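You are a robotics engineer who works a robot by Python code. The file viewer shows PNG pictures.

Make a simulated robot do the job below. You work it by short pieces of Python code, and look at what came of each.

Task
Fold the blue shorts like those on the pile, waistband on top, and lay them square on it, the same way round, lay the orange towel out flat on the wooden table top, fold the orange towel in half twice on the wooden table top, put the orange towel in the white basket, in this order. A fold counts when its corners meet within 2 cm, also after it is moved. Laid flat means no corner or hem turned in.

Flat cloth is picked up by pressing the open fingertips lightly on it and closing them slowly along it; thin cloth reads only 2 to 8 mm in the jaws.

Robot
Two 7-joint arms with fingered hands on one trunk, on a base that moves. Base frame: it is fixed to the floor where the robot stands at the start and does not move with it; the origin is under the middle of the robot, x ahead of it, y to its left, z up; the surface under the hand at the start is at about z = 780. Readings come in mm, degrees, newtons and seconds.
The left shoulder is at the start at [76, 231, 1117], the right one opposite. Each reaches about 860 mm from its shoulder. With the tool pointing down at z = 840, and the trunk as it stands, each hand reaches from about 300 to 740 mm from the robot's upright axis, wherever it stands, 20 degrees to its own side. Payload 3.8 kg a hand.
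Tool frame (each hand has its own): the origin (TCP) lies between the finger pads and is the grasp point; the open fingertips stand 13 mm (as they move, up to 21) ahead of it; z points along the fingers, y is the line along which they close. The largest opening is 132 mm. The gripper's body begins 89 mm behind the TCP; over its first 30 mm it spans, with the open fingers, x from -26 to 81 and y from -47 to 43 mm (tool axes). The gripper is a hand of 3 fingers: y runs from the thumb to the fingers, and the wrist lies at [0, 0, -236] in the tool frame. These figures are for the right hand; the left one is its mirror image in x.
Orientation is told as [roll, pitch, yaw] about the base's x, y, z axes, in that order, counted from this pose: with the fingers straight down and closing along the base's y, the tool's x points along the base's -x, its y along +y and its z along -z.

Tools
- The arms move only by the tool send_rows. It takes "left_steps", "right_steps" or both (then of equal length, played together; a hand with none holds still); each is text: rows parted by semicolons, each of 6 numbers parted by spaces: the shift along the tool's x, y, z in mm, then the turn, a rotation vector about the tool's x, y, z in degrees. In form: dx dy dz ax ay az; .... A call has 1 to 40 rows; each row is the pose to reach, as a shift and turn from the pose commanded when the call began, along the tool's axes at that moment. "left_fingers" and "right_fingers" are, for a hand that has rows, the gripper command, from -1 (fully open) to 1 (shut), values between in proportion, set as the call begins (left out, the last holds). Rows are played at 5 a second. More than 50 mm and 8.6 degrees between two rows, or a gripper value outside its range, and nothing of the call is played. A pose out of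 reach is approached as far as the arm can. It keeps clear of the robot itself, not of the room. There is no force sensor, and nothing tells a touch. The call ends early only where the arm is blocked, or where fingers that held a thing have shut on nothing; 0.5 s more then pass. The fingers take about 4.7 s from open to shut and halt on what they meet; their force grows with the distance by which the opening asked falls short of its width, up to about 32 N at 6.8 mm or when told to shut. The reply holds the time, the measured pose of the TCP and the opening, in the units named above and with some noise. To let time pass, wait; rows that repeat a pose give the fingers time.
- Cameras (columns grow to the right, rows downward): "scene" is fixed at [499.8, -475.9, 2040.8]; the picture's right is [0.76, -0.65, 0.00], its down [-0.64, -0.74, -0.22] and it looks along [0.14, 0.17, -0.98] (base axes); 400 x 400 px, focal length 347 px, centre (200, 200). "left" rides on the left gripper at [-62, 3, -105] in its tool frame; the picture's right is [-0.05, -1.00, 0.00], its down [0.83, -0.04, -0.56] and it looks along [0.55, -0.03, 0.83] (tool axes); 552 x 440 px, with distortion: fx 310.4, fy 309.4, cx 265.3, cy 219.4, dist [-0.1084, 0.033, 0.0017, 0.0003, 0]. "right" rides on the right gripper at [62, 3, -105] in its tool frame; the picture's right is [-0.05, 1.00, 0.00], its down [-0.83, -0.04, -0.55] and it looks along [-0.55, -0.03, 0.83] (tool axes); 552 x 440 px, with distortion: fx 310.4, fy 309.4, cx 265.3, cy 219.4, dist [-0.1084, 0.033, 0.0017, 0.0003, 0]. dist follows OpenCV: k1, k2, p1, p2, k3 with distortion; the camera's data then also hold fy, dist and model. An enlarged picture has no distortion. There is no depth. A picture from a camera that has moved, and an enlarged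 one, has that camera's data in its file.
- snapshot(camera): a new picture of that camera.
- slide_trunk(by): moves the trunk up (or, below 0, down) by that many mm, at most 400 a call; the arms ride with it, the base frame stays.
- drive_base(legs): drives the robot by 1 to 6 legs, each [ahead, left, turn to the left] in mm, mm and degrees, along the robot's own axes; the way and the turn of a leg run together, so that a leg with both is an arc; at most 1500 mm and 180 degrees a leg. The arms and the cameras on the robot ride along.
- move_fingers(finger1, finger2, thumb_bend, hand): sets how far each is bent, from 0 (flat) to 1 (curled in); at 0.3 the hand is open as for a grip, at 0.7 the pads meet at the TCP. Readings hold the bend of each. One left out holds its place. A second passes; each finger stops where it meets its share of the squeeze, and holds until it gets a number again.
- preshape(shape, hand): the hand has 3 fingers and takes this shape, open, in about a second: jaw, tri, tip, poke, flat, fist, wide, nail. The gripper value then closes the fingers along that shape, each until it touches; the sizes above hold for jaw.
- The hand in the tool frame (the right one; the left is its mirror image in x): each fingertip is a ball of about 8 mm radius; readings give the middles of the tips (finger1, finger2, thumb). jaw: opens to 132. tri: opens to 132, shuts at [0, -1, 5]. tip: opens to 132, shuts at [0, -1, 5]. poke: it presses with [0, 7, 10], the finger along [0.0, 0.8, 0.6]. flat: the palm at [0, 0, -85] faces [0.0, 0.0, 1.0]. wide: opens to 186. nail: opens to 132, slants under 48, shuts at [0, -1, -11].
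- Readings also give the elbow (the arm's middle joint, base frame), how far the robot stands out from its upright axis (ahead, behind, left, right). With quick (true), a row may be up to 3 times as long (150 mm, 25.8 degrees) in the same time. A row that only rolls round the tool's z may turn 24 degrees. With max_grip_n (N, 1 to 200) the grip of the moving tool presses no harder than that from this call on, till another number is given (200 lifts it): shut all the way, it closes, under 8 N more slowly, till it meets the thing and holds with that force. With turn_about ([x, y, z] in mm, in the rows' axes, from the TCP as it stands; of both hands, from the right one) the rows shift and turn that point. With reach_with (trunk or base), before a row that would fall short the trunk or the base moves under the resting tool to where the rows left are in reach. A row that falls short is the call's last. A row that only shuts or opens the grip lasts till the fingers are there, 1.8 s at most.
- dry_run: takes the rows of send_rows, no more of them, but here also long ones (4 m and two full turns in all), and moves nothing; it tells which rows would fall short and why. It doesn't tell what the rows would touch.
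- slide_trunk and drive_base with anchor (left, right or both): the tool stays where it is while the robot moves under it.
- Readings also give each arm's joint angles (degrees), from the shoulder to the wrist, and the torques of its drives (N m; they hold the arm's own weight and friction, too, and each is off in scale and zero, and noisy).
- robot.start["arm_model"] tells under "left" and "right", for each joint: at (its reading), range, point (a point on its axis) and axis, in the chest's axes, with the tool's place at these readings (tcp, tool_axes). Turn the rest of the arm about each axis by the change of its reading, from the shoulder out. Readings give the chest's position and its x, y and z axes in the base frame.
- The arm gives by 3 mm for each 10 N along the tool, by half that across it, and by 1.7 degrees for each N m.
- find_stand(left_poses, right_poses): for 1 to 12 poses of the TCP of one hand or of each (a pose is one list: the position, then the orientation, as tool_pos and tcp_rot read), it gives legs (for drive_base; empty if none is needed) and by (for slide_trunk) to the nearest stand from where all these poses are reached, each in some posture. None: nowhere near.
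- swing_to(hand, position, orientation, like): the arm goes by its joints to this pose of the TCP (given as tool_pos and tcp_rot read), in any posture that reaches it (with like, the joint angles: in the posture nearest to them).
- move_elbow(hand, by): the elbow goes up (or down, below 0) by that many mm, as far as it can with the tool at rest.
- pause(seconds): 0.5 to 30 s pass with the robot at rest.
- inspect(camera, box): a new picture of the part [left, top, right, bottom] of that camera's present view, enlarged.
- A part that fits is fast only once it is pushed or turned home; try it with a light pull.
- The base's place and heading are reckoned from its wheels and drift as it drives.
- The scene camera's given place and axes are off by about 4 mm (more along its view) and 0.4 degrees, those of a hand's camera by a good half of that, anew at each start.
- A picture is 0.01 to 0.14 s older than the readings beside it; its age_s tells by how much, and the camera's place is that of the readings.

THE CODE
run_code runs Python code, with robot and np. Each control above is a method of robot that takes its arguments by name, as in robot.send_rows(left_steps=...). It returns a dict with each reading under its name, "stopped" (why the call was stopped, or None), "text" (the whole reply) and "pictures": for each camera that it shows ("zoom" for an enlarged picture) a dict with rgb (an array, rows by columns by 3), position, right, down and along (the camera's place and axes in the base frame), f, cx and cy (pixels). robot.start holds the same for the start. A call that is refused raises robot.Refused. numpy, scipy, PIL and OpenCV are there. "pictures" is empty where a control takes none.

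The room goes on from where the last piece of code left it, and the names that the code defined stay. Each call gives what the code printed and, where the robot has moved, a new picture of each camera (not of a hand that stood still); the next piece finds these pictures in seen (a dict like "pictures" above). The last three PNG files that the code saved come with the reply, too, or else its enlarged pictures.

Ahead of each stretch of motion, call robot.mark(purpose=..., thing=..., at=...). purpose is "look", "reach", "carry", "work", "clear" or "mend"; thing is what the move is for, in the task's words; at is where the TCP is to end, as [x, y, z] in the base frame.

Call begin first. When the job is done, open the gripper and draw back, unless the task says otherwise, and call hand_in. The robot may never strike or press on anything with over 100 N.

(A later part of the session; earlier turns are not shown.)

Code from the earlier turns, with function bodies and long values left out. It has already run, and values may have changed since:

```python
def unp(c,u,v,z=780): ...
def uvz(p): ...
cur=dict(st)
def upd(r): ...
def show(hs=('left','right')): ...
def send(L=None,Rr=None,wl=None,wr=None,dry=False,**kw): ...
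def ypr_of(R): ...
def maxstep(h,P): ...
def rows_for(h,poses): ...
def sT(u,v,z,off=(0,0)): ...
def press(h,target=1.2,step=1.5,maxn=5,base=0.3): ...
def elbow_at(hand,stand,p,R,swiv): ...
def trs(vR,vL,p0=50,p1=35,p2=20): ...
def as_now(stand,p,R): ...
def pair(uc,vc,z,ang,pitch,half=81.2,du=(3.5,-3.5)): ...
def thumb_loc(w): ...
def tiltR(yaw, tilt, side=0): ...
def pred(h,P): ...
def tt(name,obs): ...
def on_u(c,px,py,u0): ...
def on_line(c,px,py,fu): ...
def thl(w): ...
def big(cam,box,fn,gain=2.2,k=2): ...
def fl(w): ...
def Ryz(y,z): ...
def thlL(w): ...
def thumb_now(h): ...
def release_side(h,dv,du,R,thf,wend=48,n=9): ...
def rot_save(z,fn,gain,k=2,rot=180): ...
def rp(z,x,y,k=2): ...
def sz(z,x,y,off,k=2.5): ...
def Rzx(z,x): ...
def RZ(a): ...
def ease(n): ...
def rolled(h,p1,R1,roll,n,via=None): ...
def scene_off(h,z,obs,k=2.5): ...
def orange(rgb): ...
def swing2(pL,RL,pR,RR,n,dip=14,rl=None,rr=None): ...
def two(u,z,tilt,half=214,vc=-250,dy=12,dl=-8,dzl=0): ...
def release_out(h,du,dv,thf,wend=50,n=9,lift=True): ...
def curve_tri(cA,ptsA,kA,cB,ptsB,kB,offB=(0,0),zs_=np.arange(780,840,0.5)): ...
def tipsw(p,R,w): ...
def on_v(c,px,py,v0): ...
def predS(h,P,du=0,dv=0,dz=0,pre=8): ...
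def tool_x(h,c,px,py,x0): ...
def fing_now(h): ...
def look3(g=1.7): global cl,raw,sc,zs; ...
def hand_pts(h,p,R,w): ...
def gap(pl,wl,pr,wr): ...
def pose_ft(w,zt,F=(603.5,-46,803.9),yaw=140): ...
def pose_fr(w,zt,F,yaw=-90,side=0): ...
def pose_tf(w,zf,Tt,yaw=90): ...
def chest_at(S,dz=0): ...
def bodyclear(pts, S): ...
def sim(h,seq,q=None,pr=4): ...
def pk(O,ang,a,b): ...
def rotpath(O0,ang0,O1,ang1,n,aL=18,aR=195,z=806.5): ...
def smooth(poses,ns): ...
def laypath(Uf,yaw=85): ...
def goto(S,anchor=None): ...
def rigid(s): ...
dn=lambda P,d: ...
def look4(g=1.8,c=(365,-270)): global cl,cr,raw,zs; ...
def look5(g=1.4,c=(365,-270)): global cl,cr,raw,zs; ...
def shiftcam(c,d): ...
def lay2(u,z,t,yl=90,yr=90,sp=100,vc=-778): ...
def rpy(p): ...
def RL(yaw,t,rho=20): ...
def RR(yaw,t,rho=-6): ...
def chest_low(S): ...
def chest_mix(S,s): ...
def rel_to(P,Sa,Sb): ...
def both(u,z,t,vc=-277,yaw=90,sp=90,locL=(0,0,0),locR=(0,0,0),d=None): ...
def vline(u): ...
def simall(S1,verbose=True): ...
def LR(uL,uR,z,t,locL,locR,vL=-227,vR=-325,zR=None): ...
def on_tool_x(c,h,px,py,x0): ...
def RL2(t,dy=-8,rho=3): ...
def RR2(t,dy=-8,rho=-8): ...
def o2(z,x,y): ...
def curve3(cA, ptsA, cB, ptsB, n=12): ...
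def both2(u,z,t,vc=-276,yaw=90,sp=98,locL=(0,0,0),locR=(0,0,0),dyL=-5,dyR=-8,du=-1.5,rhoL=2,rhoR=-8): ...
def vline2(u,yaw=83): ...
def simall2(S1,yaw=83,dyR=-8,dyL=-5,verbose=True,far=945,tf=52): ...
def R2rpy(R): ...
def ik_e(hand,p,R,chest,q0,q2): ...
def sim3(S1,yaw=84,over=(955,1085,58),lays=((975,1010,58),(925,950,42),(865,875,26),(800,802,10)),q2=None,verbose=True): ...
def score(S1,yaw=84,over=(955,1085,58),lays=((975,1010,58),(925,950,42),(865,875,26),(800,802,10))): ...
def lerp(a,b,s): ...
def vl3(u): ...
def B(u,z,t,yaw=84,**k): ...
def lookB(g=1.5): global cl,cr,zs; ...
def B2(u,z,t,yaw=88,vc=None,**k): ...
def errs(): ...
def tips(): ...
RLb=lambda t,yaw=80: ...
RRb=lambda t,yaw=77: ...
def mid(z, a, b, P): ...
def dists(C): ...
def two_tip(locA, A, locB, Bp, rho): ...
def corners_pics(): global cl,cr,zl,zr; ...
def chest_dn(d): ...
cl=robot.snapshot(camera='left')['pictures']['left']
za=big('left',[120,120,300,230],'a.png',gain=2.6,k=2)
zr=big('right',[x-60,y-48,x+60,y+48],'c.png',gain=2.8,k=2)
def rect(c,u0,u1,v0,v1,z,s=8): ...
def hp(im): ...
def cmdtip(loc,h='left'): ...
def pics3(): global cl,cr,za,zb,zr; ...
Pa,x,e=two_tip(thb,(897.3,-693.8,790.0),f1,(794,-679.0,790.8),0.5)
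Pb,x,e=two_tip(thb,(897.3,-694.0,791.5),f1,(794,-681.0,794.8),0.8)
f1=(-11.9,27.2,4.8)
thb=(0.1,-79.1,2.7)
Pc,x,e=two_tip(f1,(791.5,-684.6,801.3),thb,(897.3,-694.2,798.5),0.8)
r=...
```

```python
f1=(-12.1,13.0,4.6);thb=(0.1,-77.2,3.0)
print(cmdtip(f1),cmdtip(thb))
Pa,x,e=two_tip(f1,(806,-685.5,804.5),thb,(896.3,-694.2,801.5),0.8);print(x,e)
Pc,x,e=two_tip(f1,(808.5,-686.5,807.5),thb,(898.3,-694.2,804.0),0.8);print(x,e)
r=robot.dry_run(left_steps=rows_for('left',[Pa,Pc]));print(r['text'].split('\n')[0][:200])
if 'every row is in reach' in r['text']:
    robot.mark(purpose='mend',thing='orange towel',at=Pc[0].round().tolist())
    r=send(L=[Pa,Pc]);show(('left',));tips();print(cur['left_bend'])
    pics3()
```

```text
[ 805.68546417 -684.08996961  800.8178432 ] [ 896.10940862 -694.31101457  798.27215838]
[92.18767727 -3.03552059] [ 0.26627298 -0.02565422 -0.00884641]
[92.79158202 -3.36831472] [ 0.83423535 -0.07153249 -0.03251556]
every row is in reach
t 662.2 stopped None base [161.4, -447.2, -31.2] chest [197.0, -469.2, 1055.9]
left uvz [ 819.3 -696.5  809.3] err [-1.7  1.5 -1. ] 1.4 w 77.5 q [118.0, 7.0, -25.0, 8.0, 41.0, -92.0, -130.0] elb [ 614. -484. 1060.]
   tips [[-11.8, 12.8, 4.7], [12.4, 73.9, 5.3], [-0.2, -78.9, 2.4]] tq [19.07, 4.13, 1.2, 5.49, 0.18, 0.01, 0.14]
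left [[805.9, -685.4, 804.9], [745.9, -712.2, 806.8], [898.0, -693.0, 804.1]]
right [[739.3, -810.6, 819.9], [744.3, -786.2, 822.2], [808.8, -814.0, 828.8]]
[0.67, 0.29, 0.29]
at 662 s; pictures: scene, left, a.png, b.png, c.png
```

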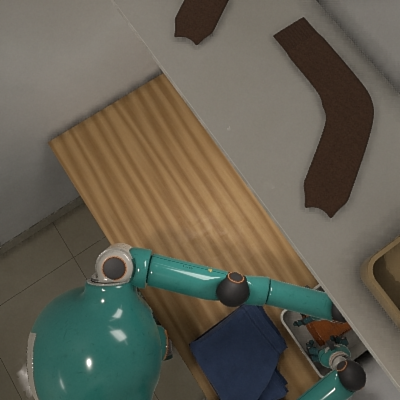

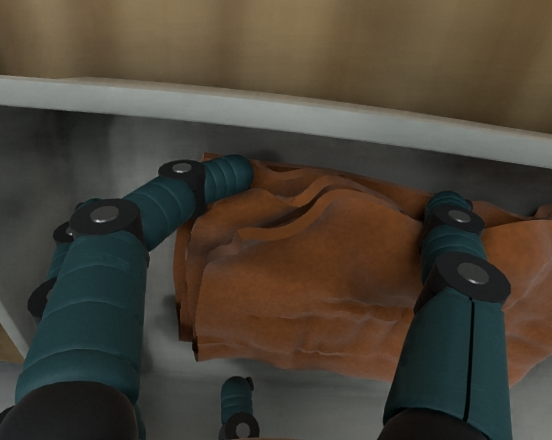

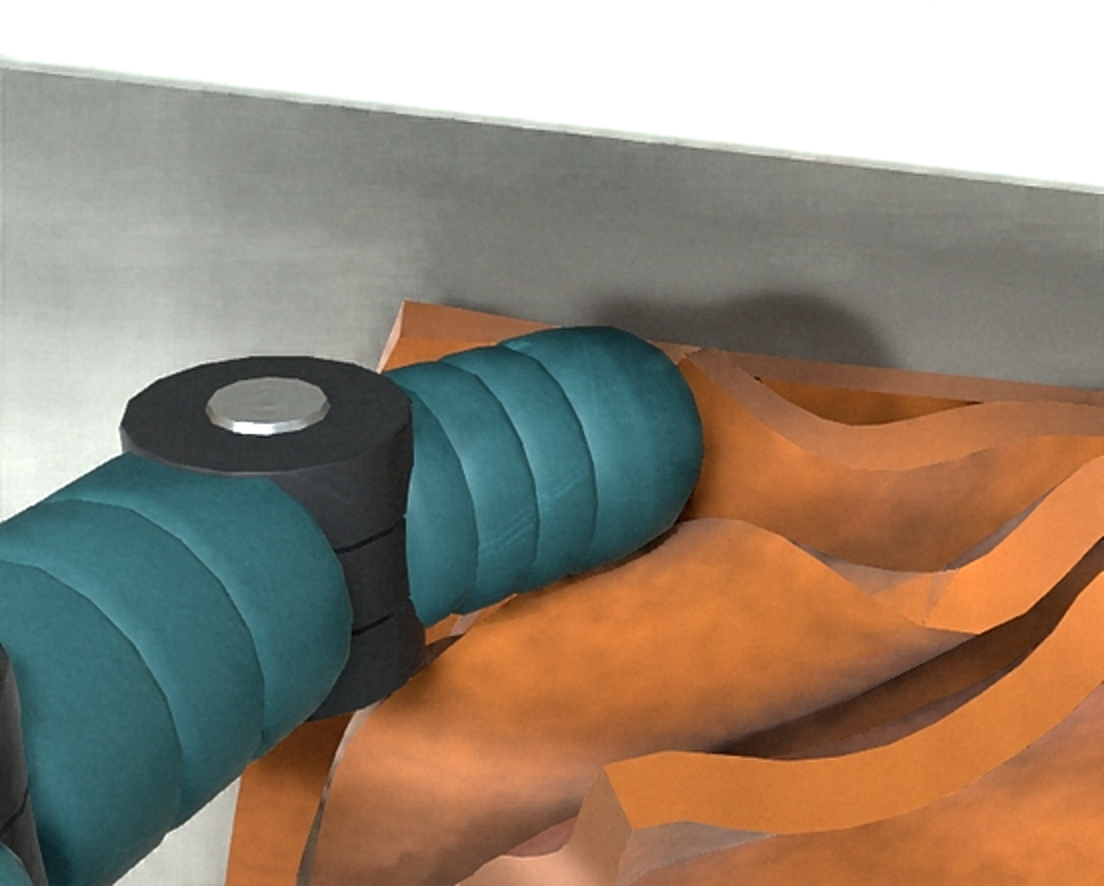

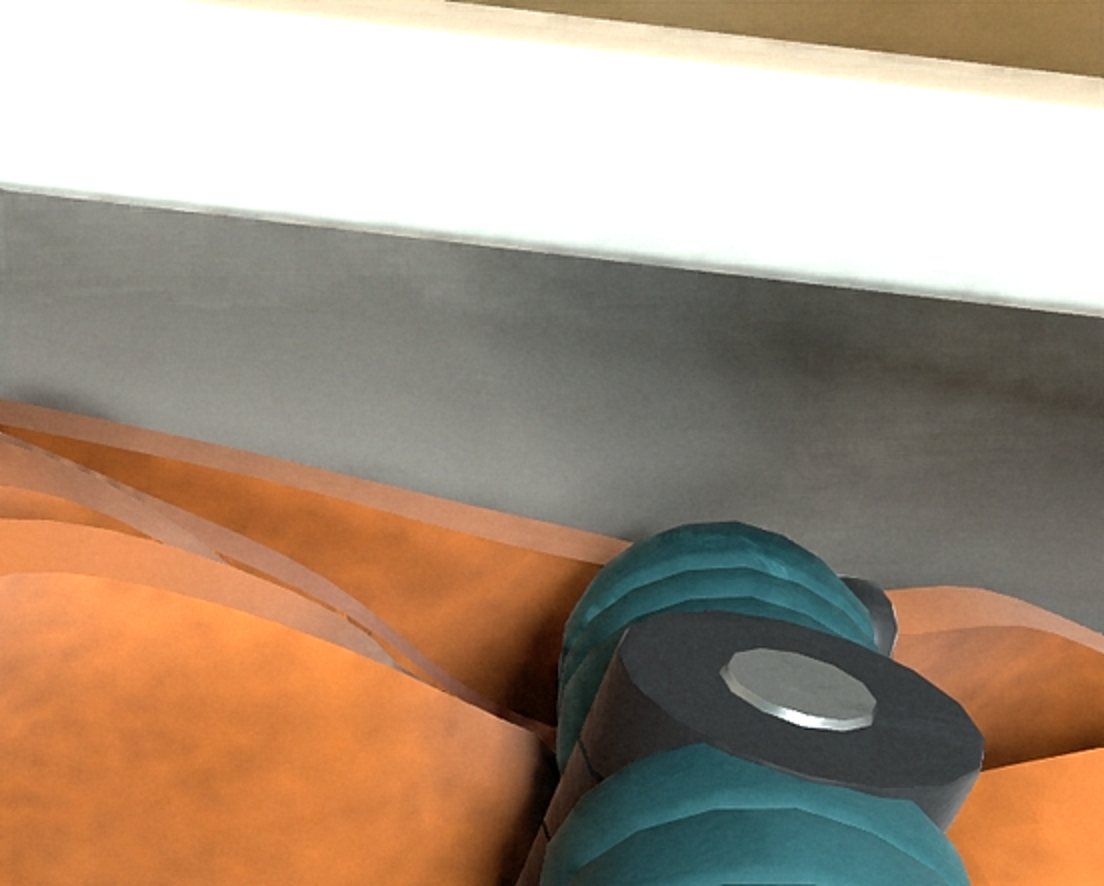

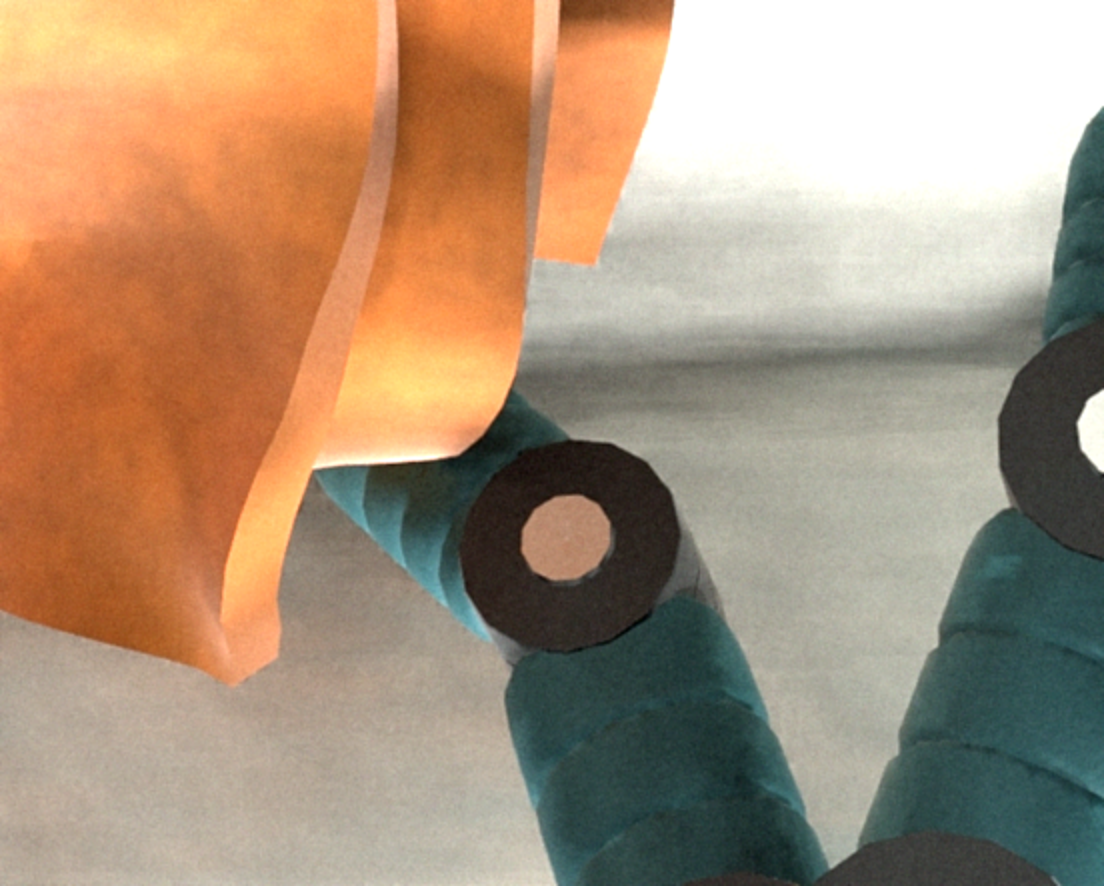

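```python
for z in (788,791,794,797,800,803):print('L2',z,[uvz(unp(za,x/2,y/2,z)).round(1).tolist() for x,y in [(680,360),(740,415),(800,452),(880,472)]])
print('L1',tt('L1',[o2(za,403,320),o2(zr,597,264)]), 'L1 edge',[uvz(unp(za,x/2,y/2,782)).round(1).tolist() for x,y in [(405,301),(550,325),(750,353),(900,372)]])
tt('L4',[o2(za,620,795),o2(zr,250,670)])
print(uvz(unp(za,586/2,442/2,804.9)),uvz(cl['position']))
z2=big('left',[225,140,305,195],'a.png',gain=3.5,k=2)
```

```text
L2 788 [[810.3, -688.2, 788.0], [815.0, -692.0, 788.0], [819.7, -694.5, 788.0], [825.8, -695.4, 788.0]]
L2 791 [[810.5, -686.8, 791.0], [815.0, -690.6, 791.0], [819.6, -693.0, 791.0], [825.5, -693.9, 791.0]]
L2 794 [[810.6, -685.5, 794.0], [815.1, -689.1, 794.0], [819.5, -691.5, 794.0], [825.3, -692.4, 794.0]]
L2 797 [[810.8, -684.2, 797.0], [815.1, -687.7, 797.0], [819.4, -690.0, 797.0], [825.1, -690.9, 797.0]]
L2 800 [[810.9, -682.9, 800.0], [815.1, -686.3, 800.0], [819.4, -688.5, 800.0], [824.8, -689.4, 800.0]]
L2 803 [[811.1, -681.5, 803.0], [815.2, -684.9, 803.0], [819.3, -687.1, 803.0], [824.6, -687.9, 803.0]]
L1 [ 788.4 -687.3  787.1] [1.8 1.8]
L1 [ 788.44539971 -687.29089377  787.06167095] L1 edge [[789.3, -688.4, 782.0], [800.2, -689.1, 782.0], [815.3, -689.7, 782.0], [826.7, -690.0, 782.0]]
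L4 [ 810.  -697.6  827.4] [0.6 0.6]
[ 805.51976868 -686.9703632   804.9       ] [ 816.21247131 -633.07160075  912.8       ]
at 662 s; pictures: a.png
```

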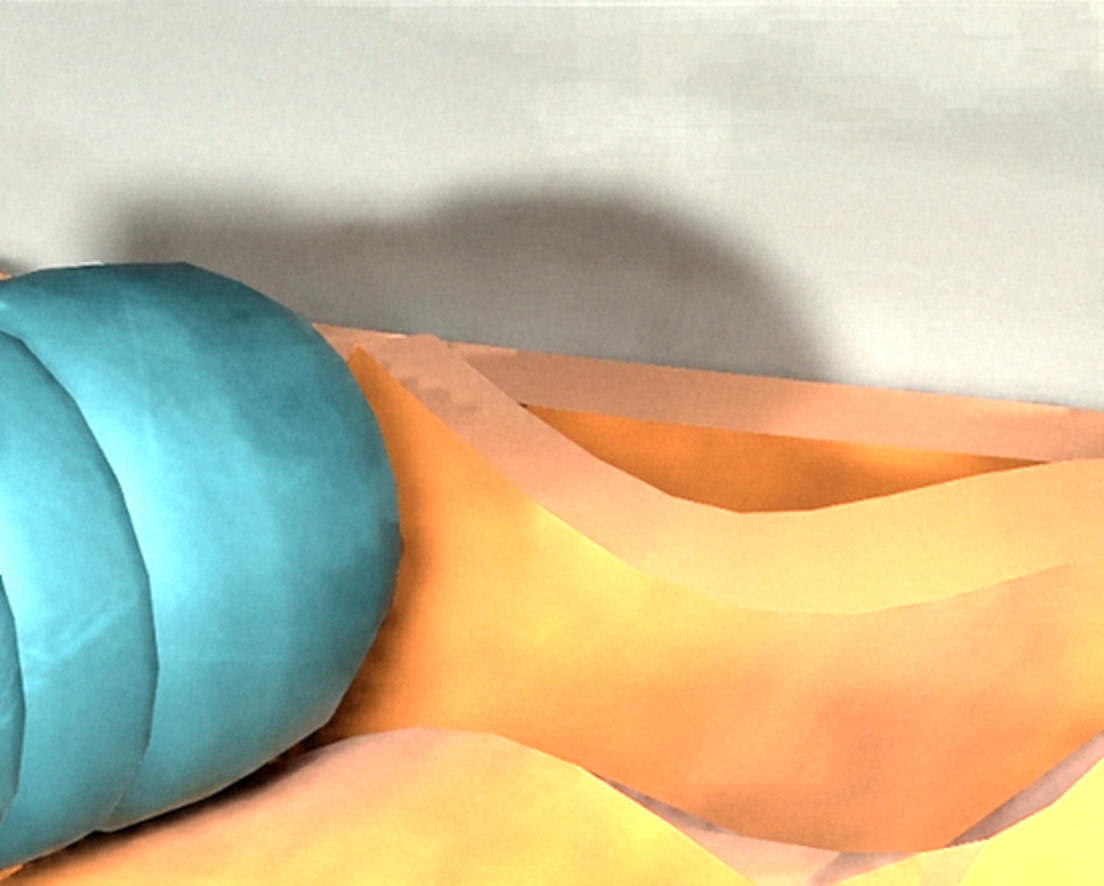

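```python
robot.mark(purpose='mend',thing='orange towel',at=Pc[0].round().tolist())
r=upd(robot.move_fingers(finger1=0.715,hand='left'));show(('left',));tips();print(cur['left_bend'])
pics3()
z2=big('left',[225,140,305,195],'b.png',gain=3.5,k=2)
```

```text
t 663.1 stopped None base [161.4, -447.2, -31.2] chest [197.2, -469.4, 1055.6]
left uvz [ 819.3 -696.5  808.8] err [-1.7  1.5 -1.5] 1.3 w 71.1 q [118.0, 7.0, -25.0, 8.0, 41.0, -92.0, -130.0] elb [ 614. -484. 1059.]
   tips [[-12.3, 6.3, 3.9], [12.4, 73.9, 5.3], [-0.2, -78.9, 2.4]] tq [19.07, 4.19, 0.78, 5.12, 0.01, -0.06, 0.08]
left [[812.3, -684.6, 805.0], [745.9, -712.2, 806.4], [898.0, -693.0, 803.5]]
right [[739.4, -810.6, 819.5], [744.4, -786.1, 821.8], [808.9, -814.0, 828.4]]
[0.71, 0.29, 0.29]
at 663 s; pictures: scene, left, a.png, c.png, b.png
```

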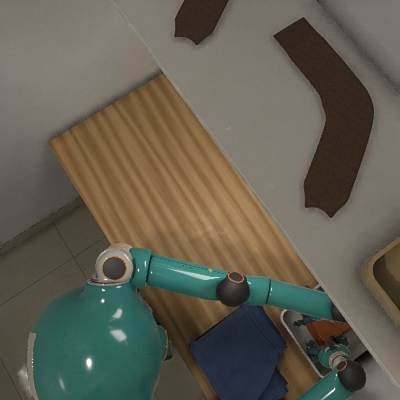

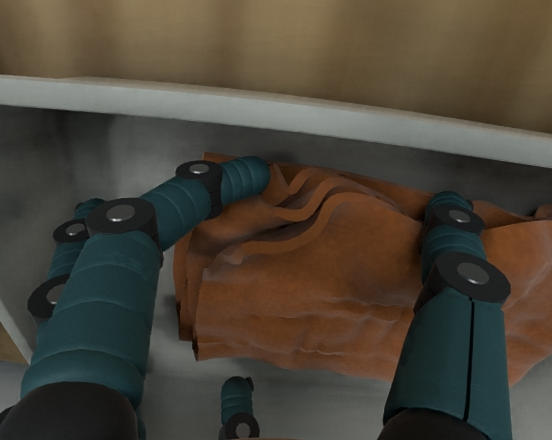

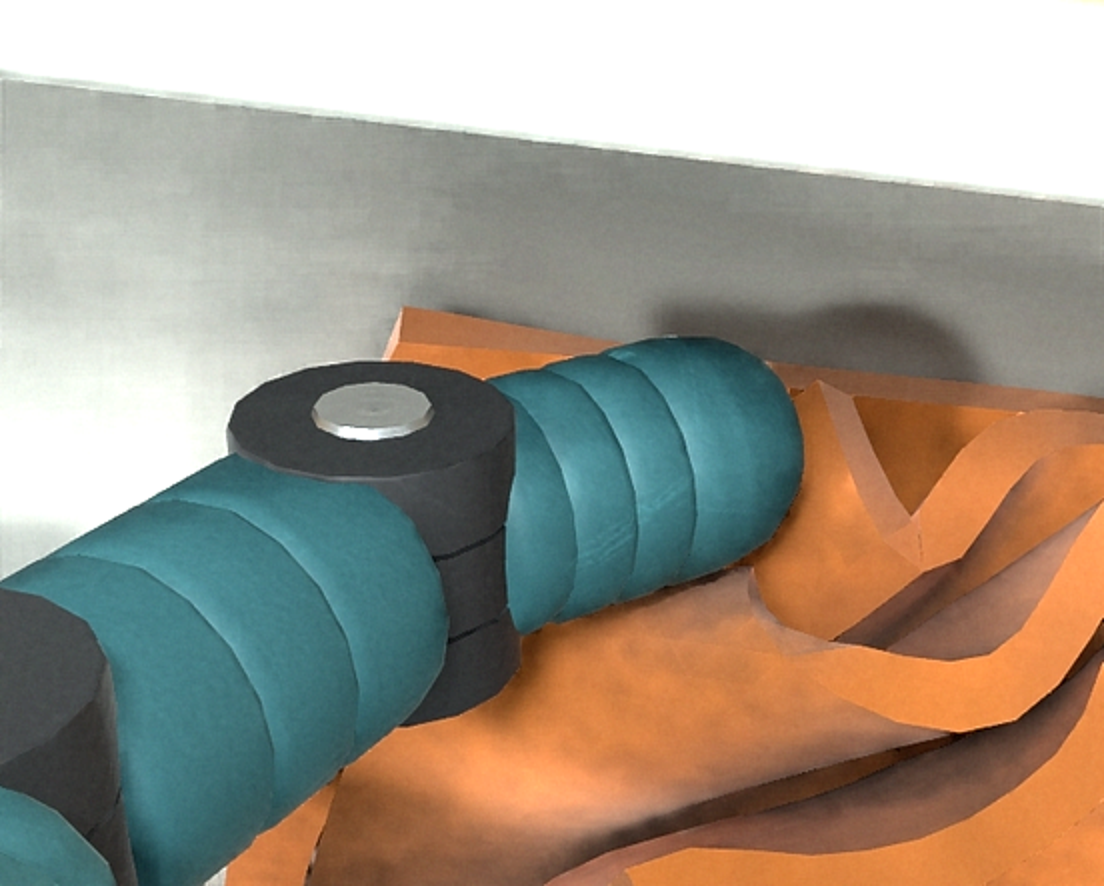

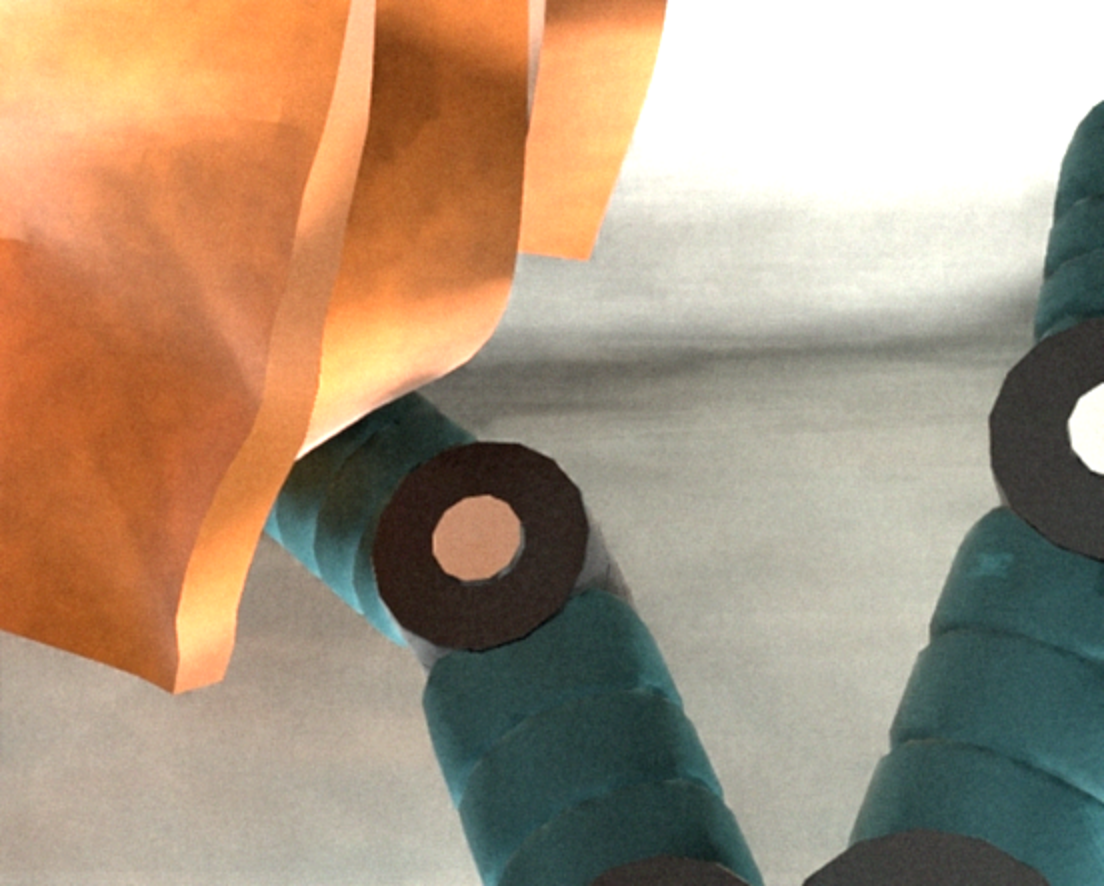

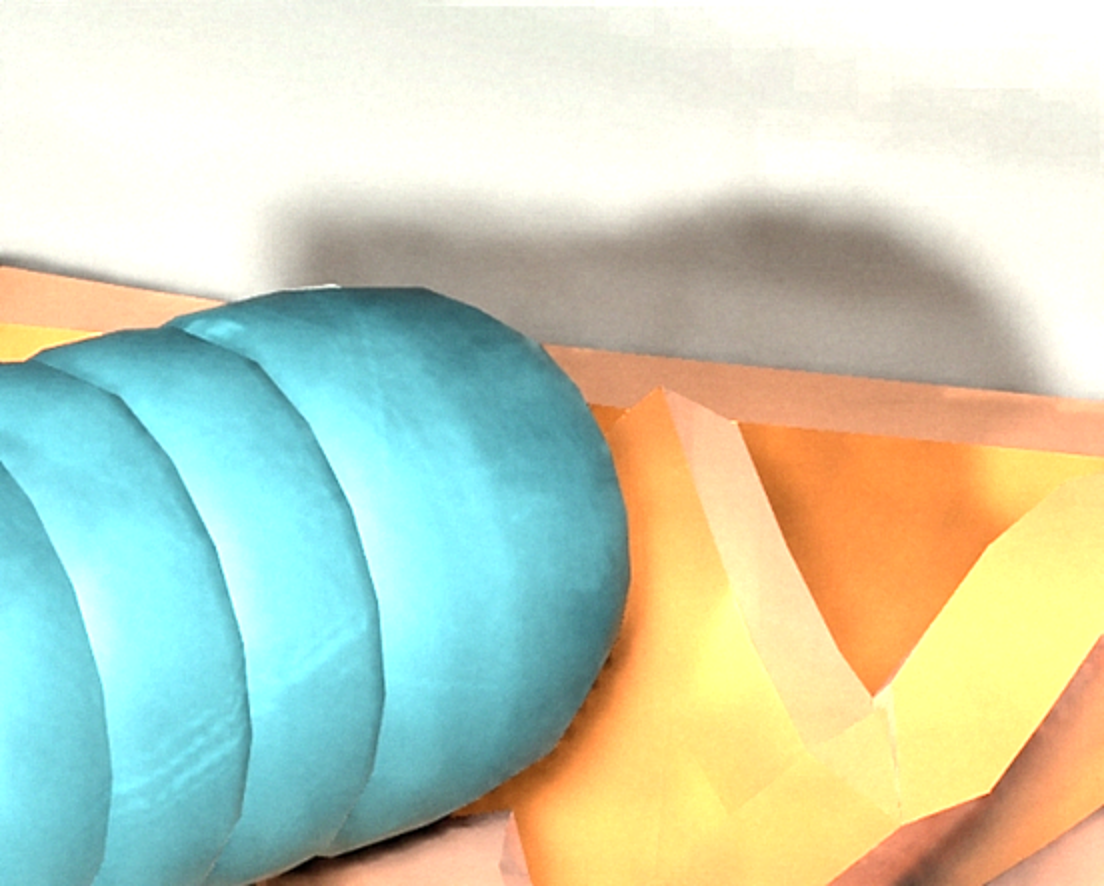

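```python
f1=(-12.2,6.3,4.0);thb=(-0.2,-78.9,2.4)
print(cmdtip(f1),cmdtip(thb))
Pa,x,e=two_tip(f1,(813,-686.5,812.5),thb,(897.5,-693.0,811.5),1.5);print(x,e)
Pc,x,e=two_tip(f1,(811,-687.5,818.0),thb,(895.5,-692.0,818.0),2.0);print(x,e)
r=robot.dry_run(left_steps=rows_for('left',[Pa,Pc]));print(r['text'].split('\n')[0][:200])
if 'every row is in reach' in r['text']:
    robot.mark(purpose='mend',thing='orange towel',at=Pc[0].round().tolist())
    r=send(L=[Pa,Pc]);show(('left',));tips();print(cur['left_bend'])
    pics3()
```

```text
[ 815.210336   -686.06430175  807.70385731] [ 900.84922869 -693.87919347  804.46232577]
[93.5866277  -1.96928182] [ 1.29634487 -0.09971891 -0.01534102]
[94.92486574 -1.35670094] [ 1.43402615e+00 -7.63685400e-02 -7.04858394e-12]
every row is in reach
t 664.0 stopped None base [161.3, -447.2, -31.2] chest [197.2, -469.5, 1055.7]
left uvz [ 815.2 -697.6  819.9] err [-1.9  1.6 -1.2] 1.7 w 71.0 q [108.0, 12.0, -30.0, 34.0, 45.0, -100.0, -117.0] elb [ 641. -449. 1013.]
   tips [[-12.3, 6.3, 3.9], [12.4, 73.9, 5.3], [-0.2, -78.9, 2.4]] tq [18.79, 3.5, 2.51, 4.85, 0.03, 0.02, 0.07]
left [[808.0, -686.0, 815.5], [742.6, -716.1, 814.6], [893.9, -691.1, 817.9]]
right [[739.4, -810.7, 819.3], [744.4, -786.2, 821.7], [808.9, -814.1, 828.2]]
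[0.71, 0.29, 0.29]
at 664 s; pictures: scene, left, a.png, b.png, c.png
```

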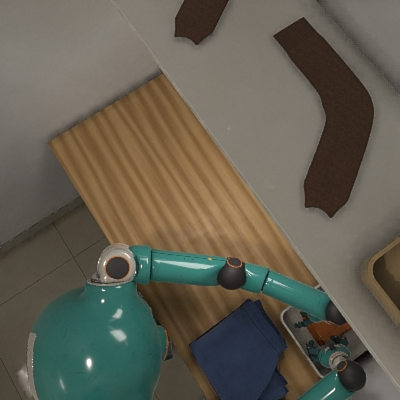

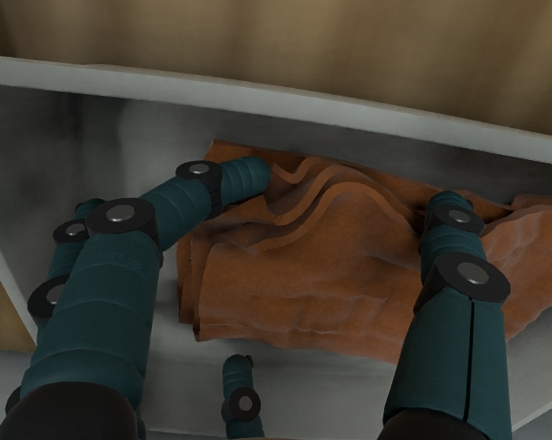

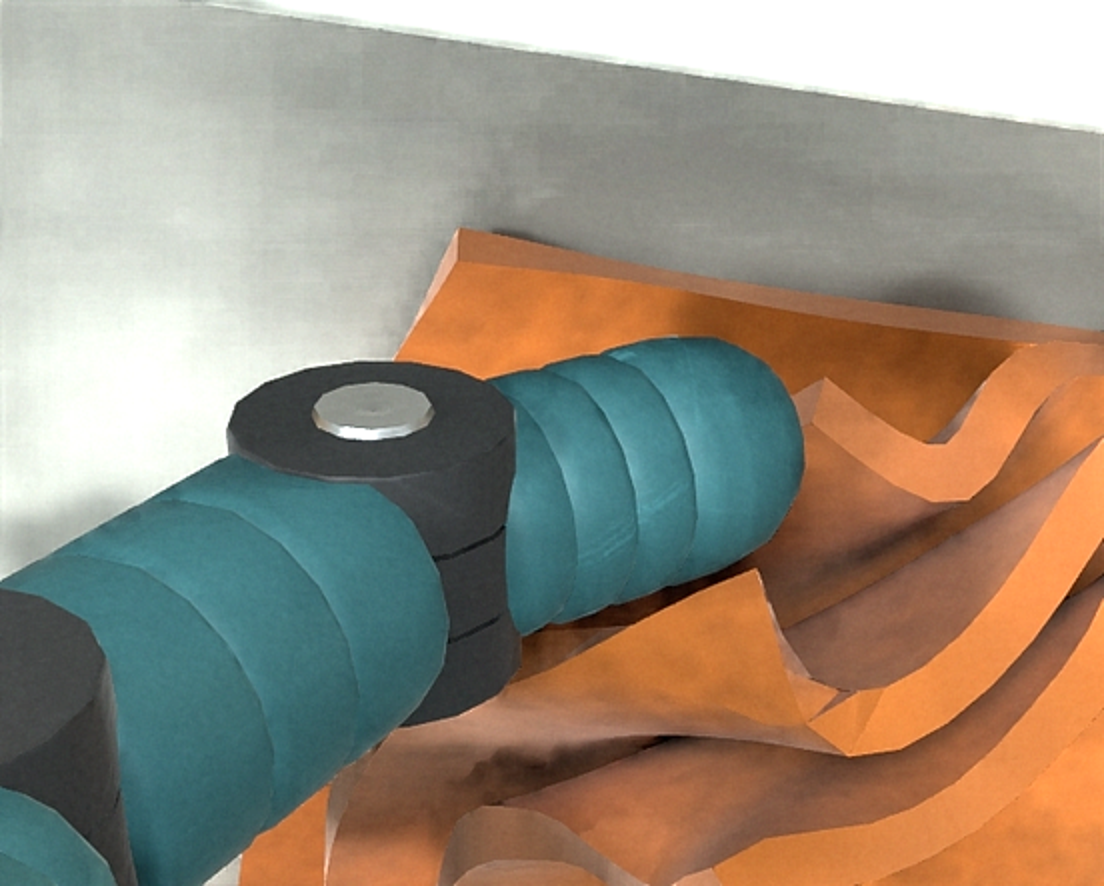

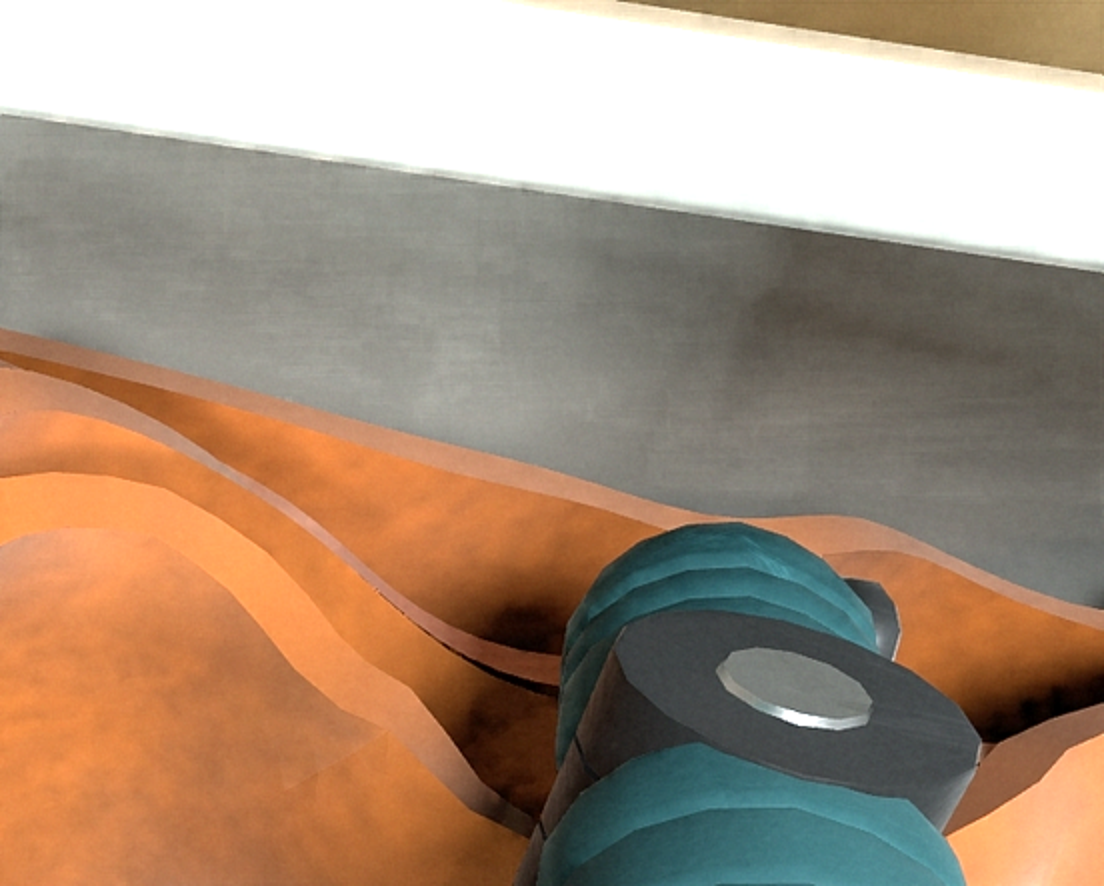

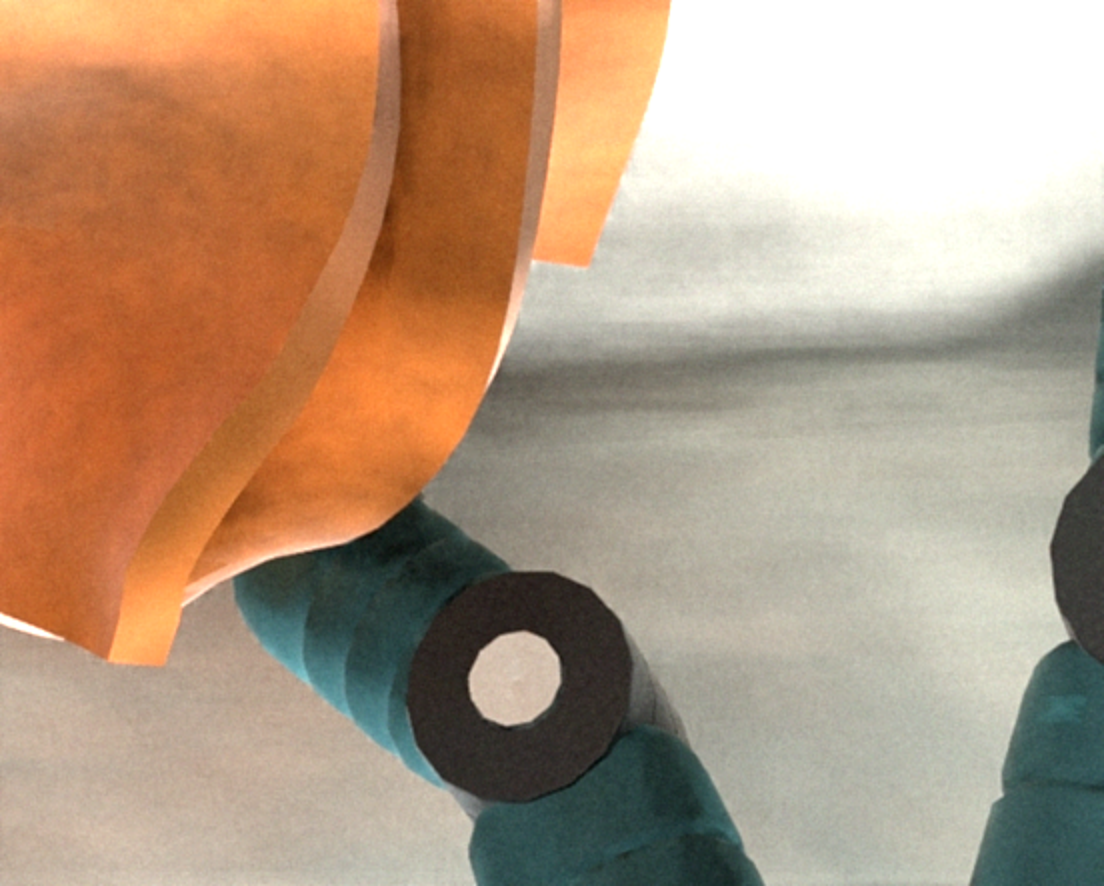

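```python
Pa,x,e=two_tip(f1,(804,-689.0,814.5),thb,(889,-692.0,814.0),2.0);print(x,e)
Pc,x,e=two_tip(f1,(797,-690.5,809.0),thb,(882,-691.5,808.0),1.5);print(x,e)
r=robot.dry_run(left_steps=rows_for('left',[Pa,Pc]));print(r['text'].split('\n')[0][:200])
if 'every row is in reach' in r['text']:
    robot.mark(purpose='mend',thing='orange towel',at=Pc[0].round().tolist())
    r=send(L=[Pa,Pc]);show(('left',));tips();print(cur['left_bend'])
    pics3()
```

```text
[95.95201451 -1.69680906] [ 1.00076107 -0.03532111 -0.0058866 ]
[97.31129273 -1.96722529] [ 1.04388747 -0.0122812  -0.01228237]
every row is in reach
t 664.6 stopped None base [161.4, -447.1, -31.2] chest [197.2, -469.4, 1055.7]
left uvz [ 802.8 -700.4  809.7] err [-0.9  1.4 -2.2] 1.4 w 71.0 q [107.0, 12.0, -30.0, 36.0, 45.0, -101.0, -113.0] elb [ 639. -448. 1002.]
   tips [[-12.3, 6.3, 3.9], [12.4, 73.9, 5.3], [-0.2, -78.9, 2.4]] tq [19.84, 3.11, 2.47, 5.63, 0.0, -0.05, 0.07]
left [[795.0, -689.1, 805.5], [730.9, -721.9, 805.5], [881.0, -690.7, 806.5]]
right [[739.4, -810.6, 819.5], [744.4, -786.1, 821.8], [808.9, -814.0, 828.4]]
[0.71, 0.29, 0.29]
at 665 s; pictures: scene, left, a.png, b.png, c.png
```

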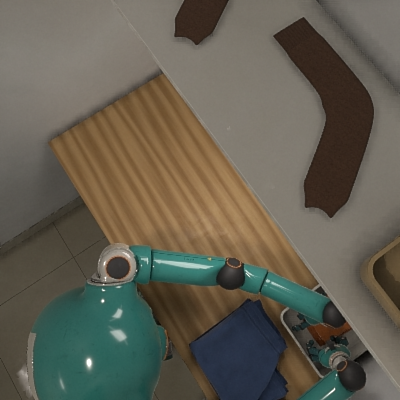

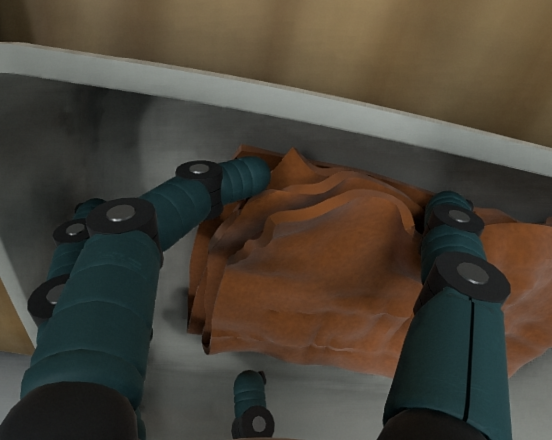

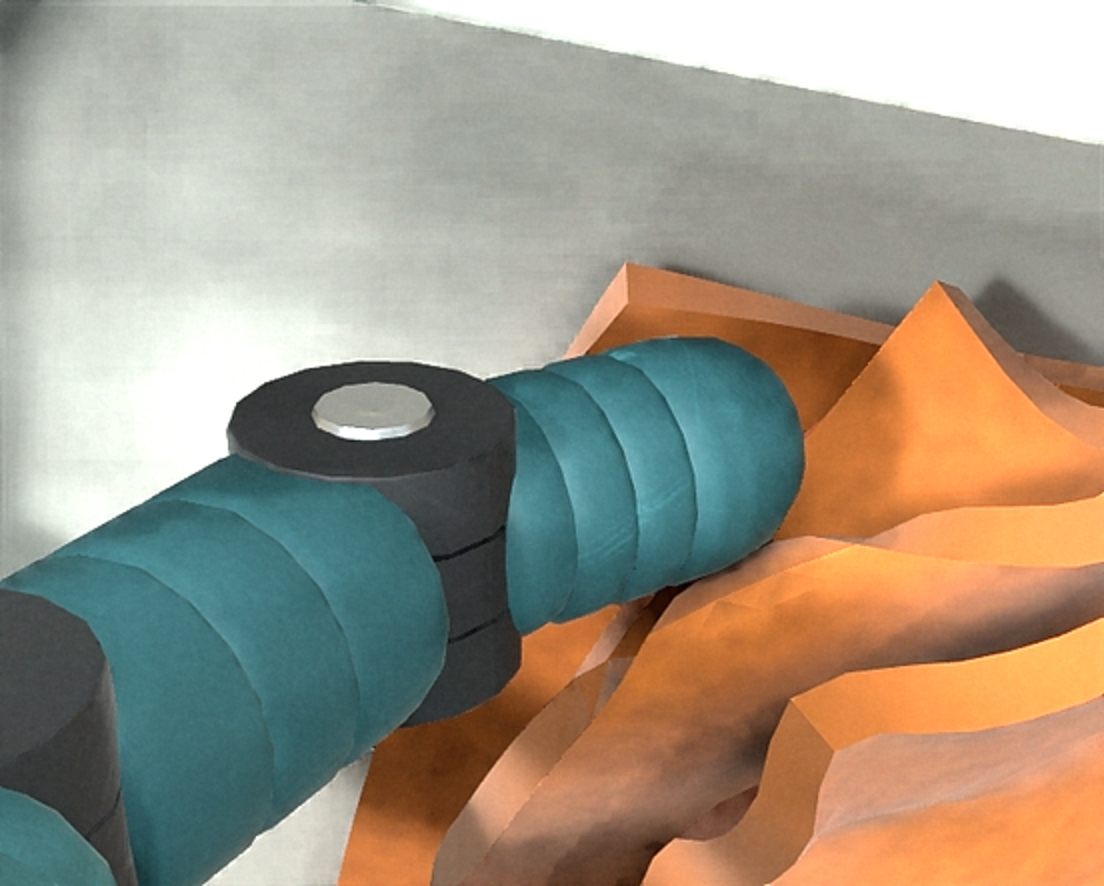

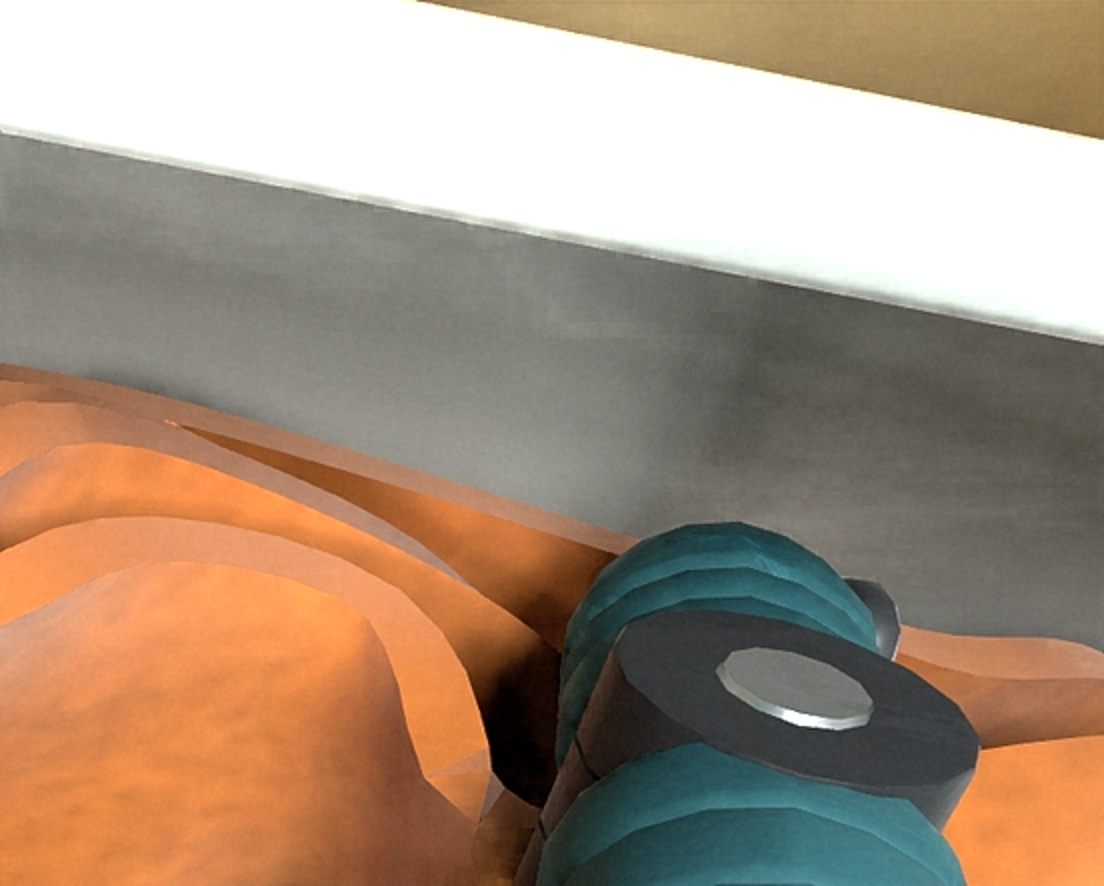

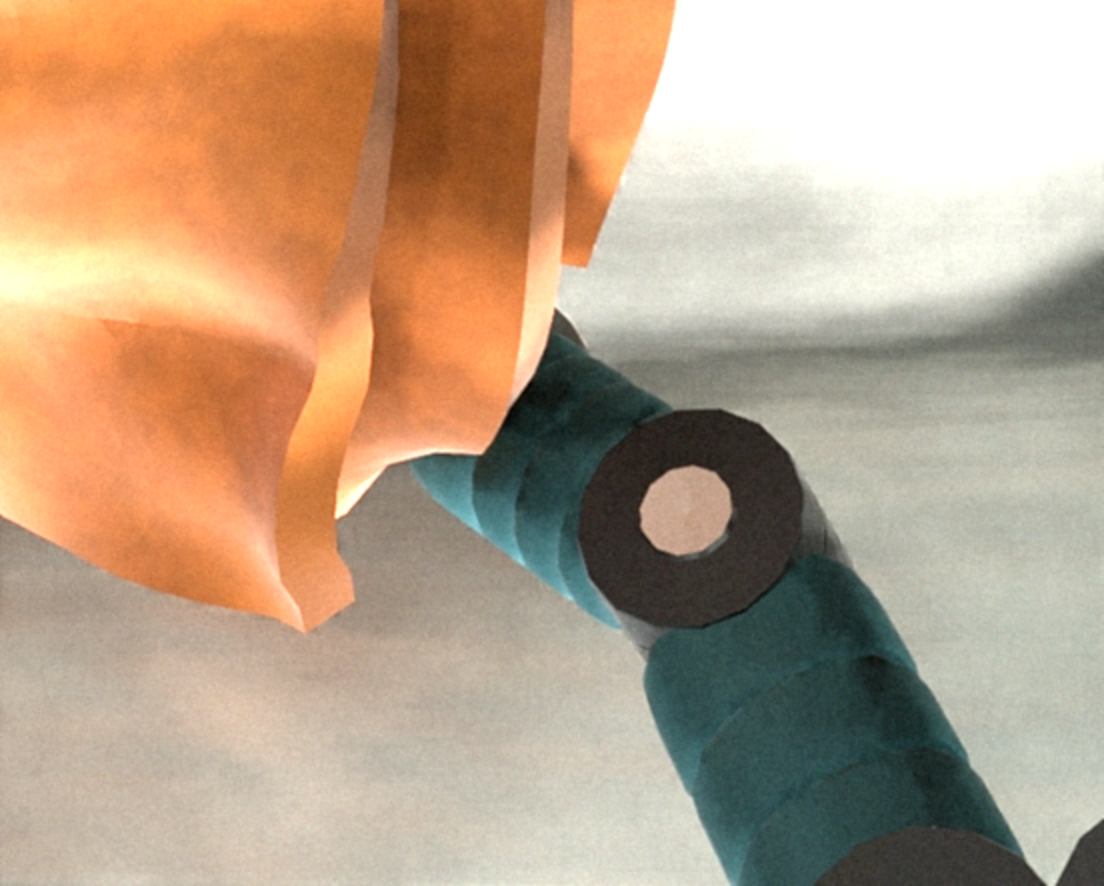

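```python
for z in (788,791,794,797):print('L2',z,[uvz(unp(za,x/2,y/2,z)).round(1).tolist() for x,y in [(938,282),(885,342),(805,435),(600,632),(1010,378),(1100,448)]])
print('L1',tt('L1',[o2(za,627,283),o2(zr,588,267)]), 'L1 edge',[uvz(unp(za,x/2,y/2,782)).round(1).tolist() for x,y in [(627,262),(800,303),(890,326),(1060,361)]])
tt('L4',[o2(za,812,725),o2(zr,328,617)])
curve3(za,[(672,600),(740,562),(805,536),(850,543)],zr,[(560,300),(540,370),(510,412),(485,453),(440,454),(390,465),(340,515)])
print(uvz(unp(za,686/2,454/2,805.5)),uvz(cl['position']))
z2=big('left',[235,130,345,210],'a.png',gain=3,k=2)
```

```text
L2 788 [[810.9, -684.1, 788.0], [808.1, -689.2, 788.0], [803.8, -697.5, 788.0], [791.0, -717.5, 788.0], [817.6, -690.3, 788.0], [825.6, -694.6, 788.0]]
L2 791 [[810.4, -682.9, 791.0], [807.7, -687.9, 791.0], [803.6, -696.0, 791.0], [791.0, -715.5, 791.0], [817.0, -689.0, 791.0], [824.8, -693.2, 791.0]]
L2 794 [[810.0, -681.8, 794.0], [807.4, -686.6, 794.0], [803.3, -694.5, 794.0], [791.0, -713.6, 794.0], [816.4, -687.7, 794.0], [824.0, -691.8, 794.0]]
L2 797 [[809.5, -680.6, 797.0], [807.0, -685.4, 797.0], [803.0, -693.0, 797.0], [791.1, -711.6, 797.0], [815.8, -686.4, 797.0], [823.2, -690.4, 797.0]]
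L1 [ 788.  -687.6  788.5] [1.4 1.4]
L1 [ 787.95924184 -687.60414467  788.49205635] L1 edge [[789.0, -689.0, 782.0], [802.0, -689.8, 782.0], [809.0, -690.4, 782.0], [822.2, -690.9, 782.0]]
L4 [ 803.7 -697.7  824.3] [0.6 0.6]
(672, 600) [([795.0, -699.0, 812.0], [436.0, 455.0], np.float64(0.0))]
(740, 562) [([799.0, -696.0, 811.0], [398.0, 463.0], np.float64(0.0))]
(805, 536) [([803.0, -693.0, 811.0], [361.0, 494.0], np.float64(0.0))]
(850, 543) [([805.0, -692.0, 813.0], [340.0, 515.0], np.float64(0.4))]
[ 794.92581034 -691.55945868  805.5       ] [ 792.10263619 -636.1205104   912.3       ]
at 665 s; pictures: a.png
```

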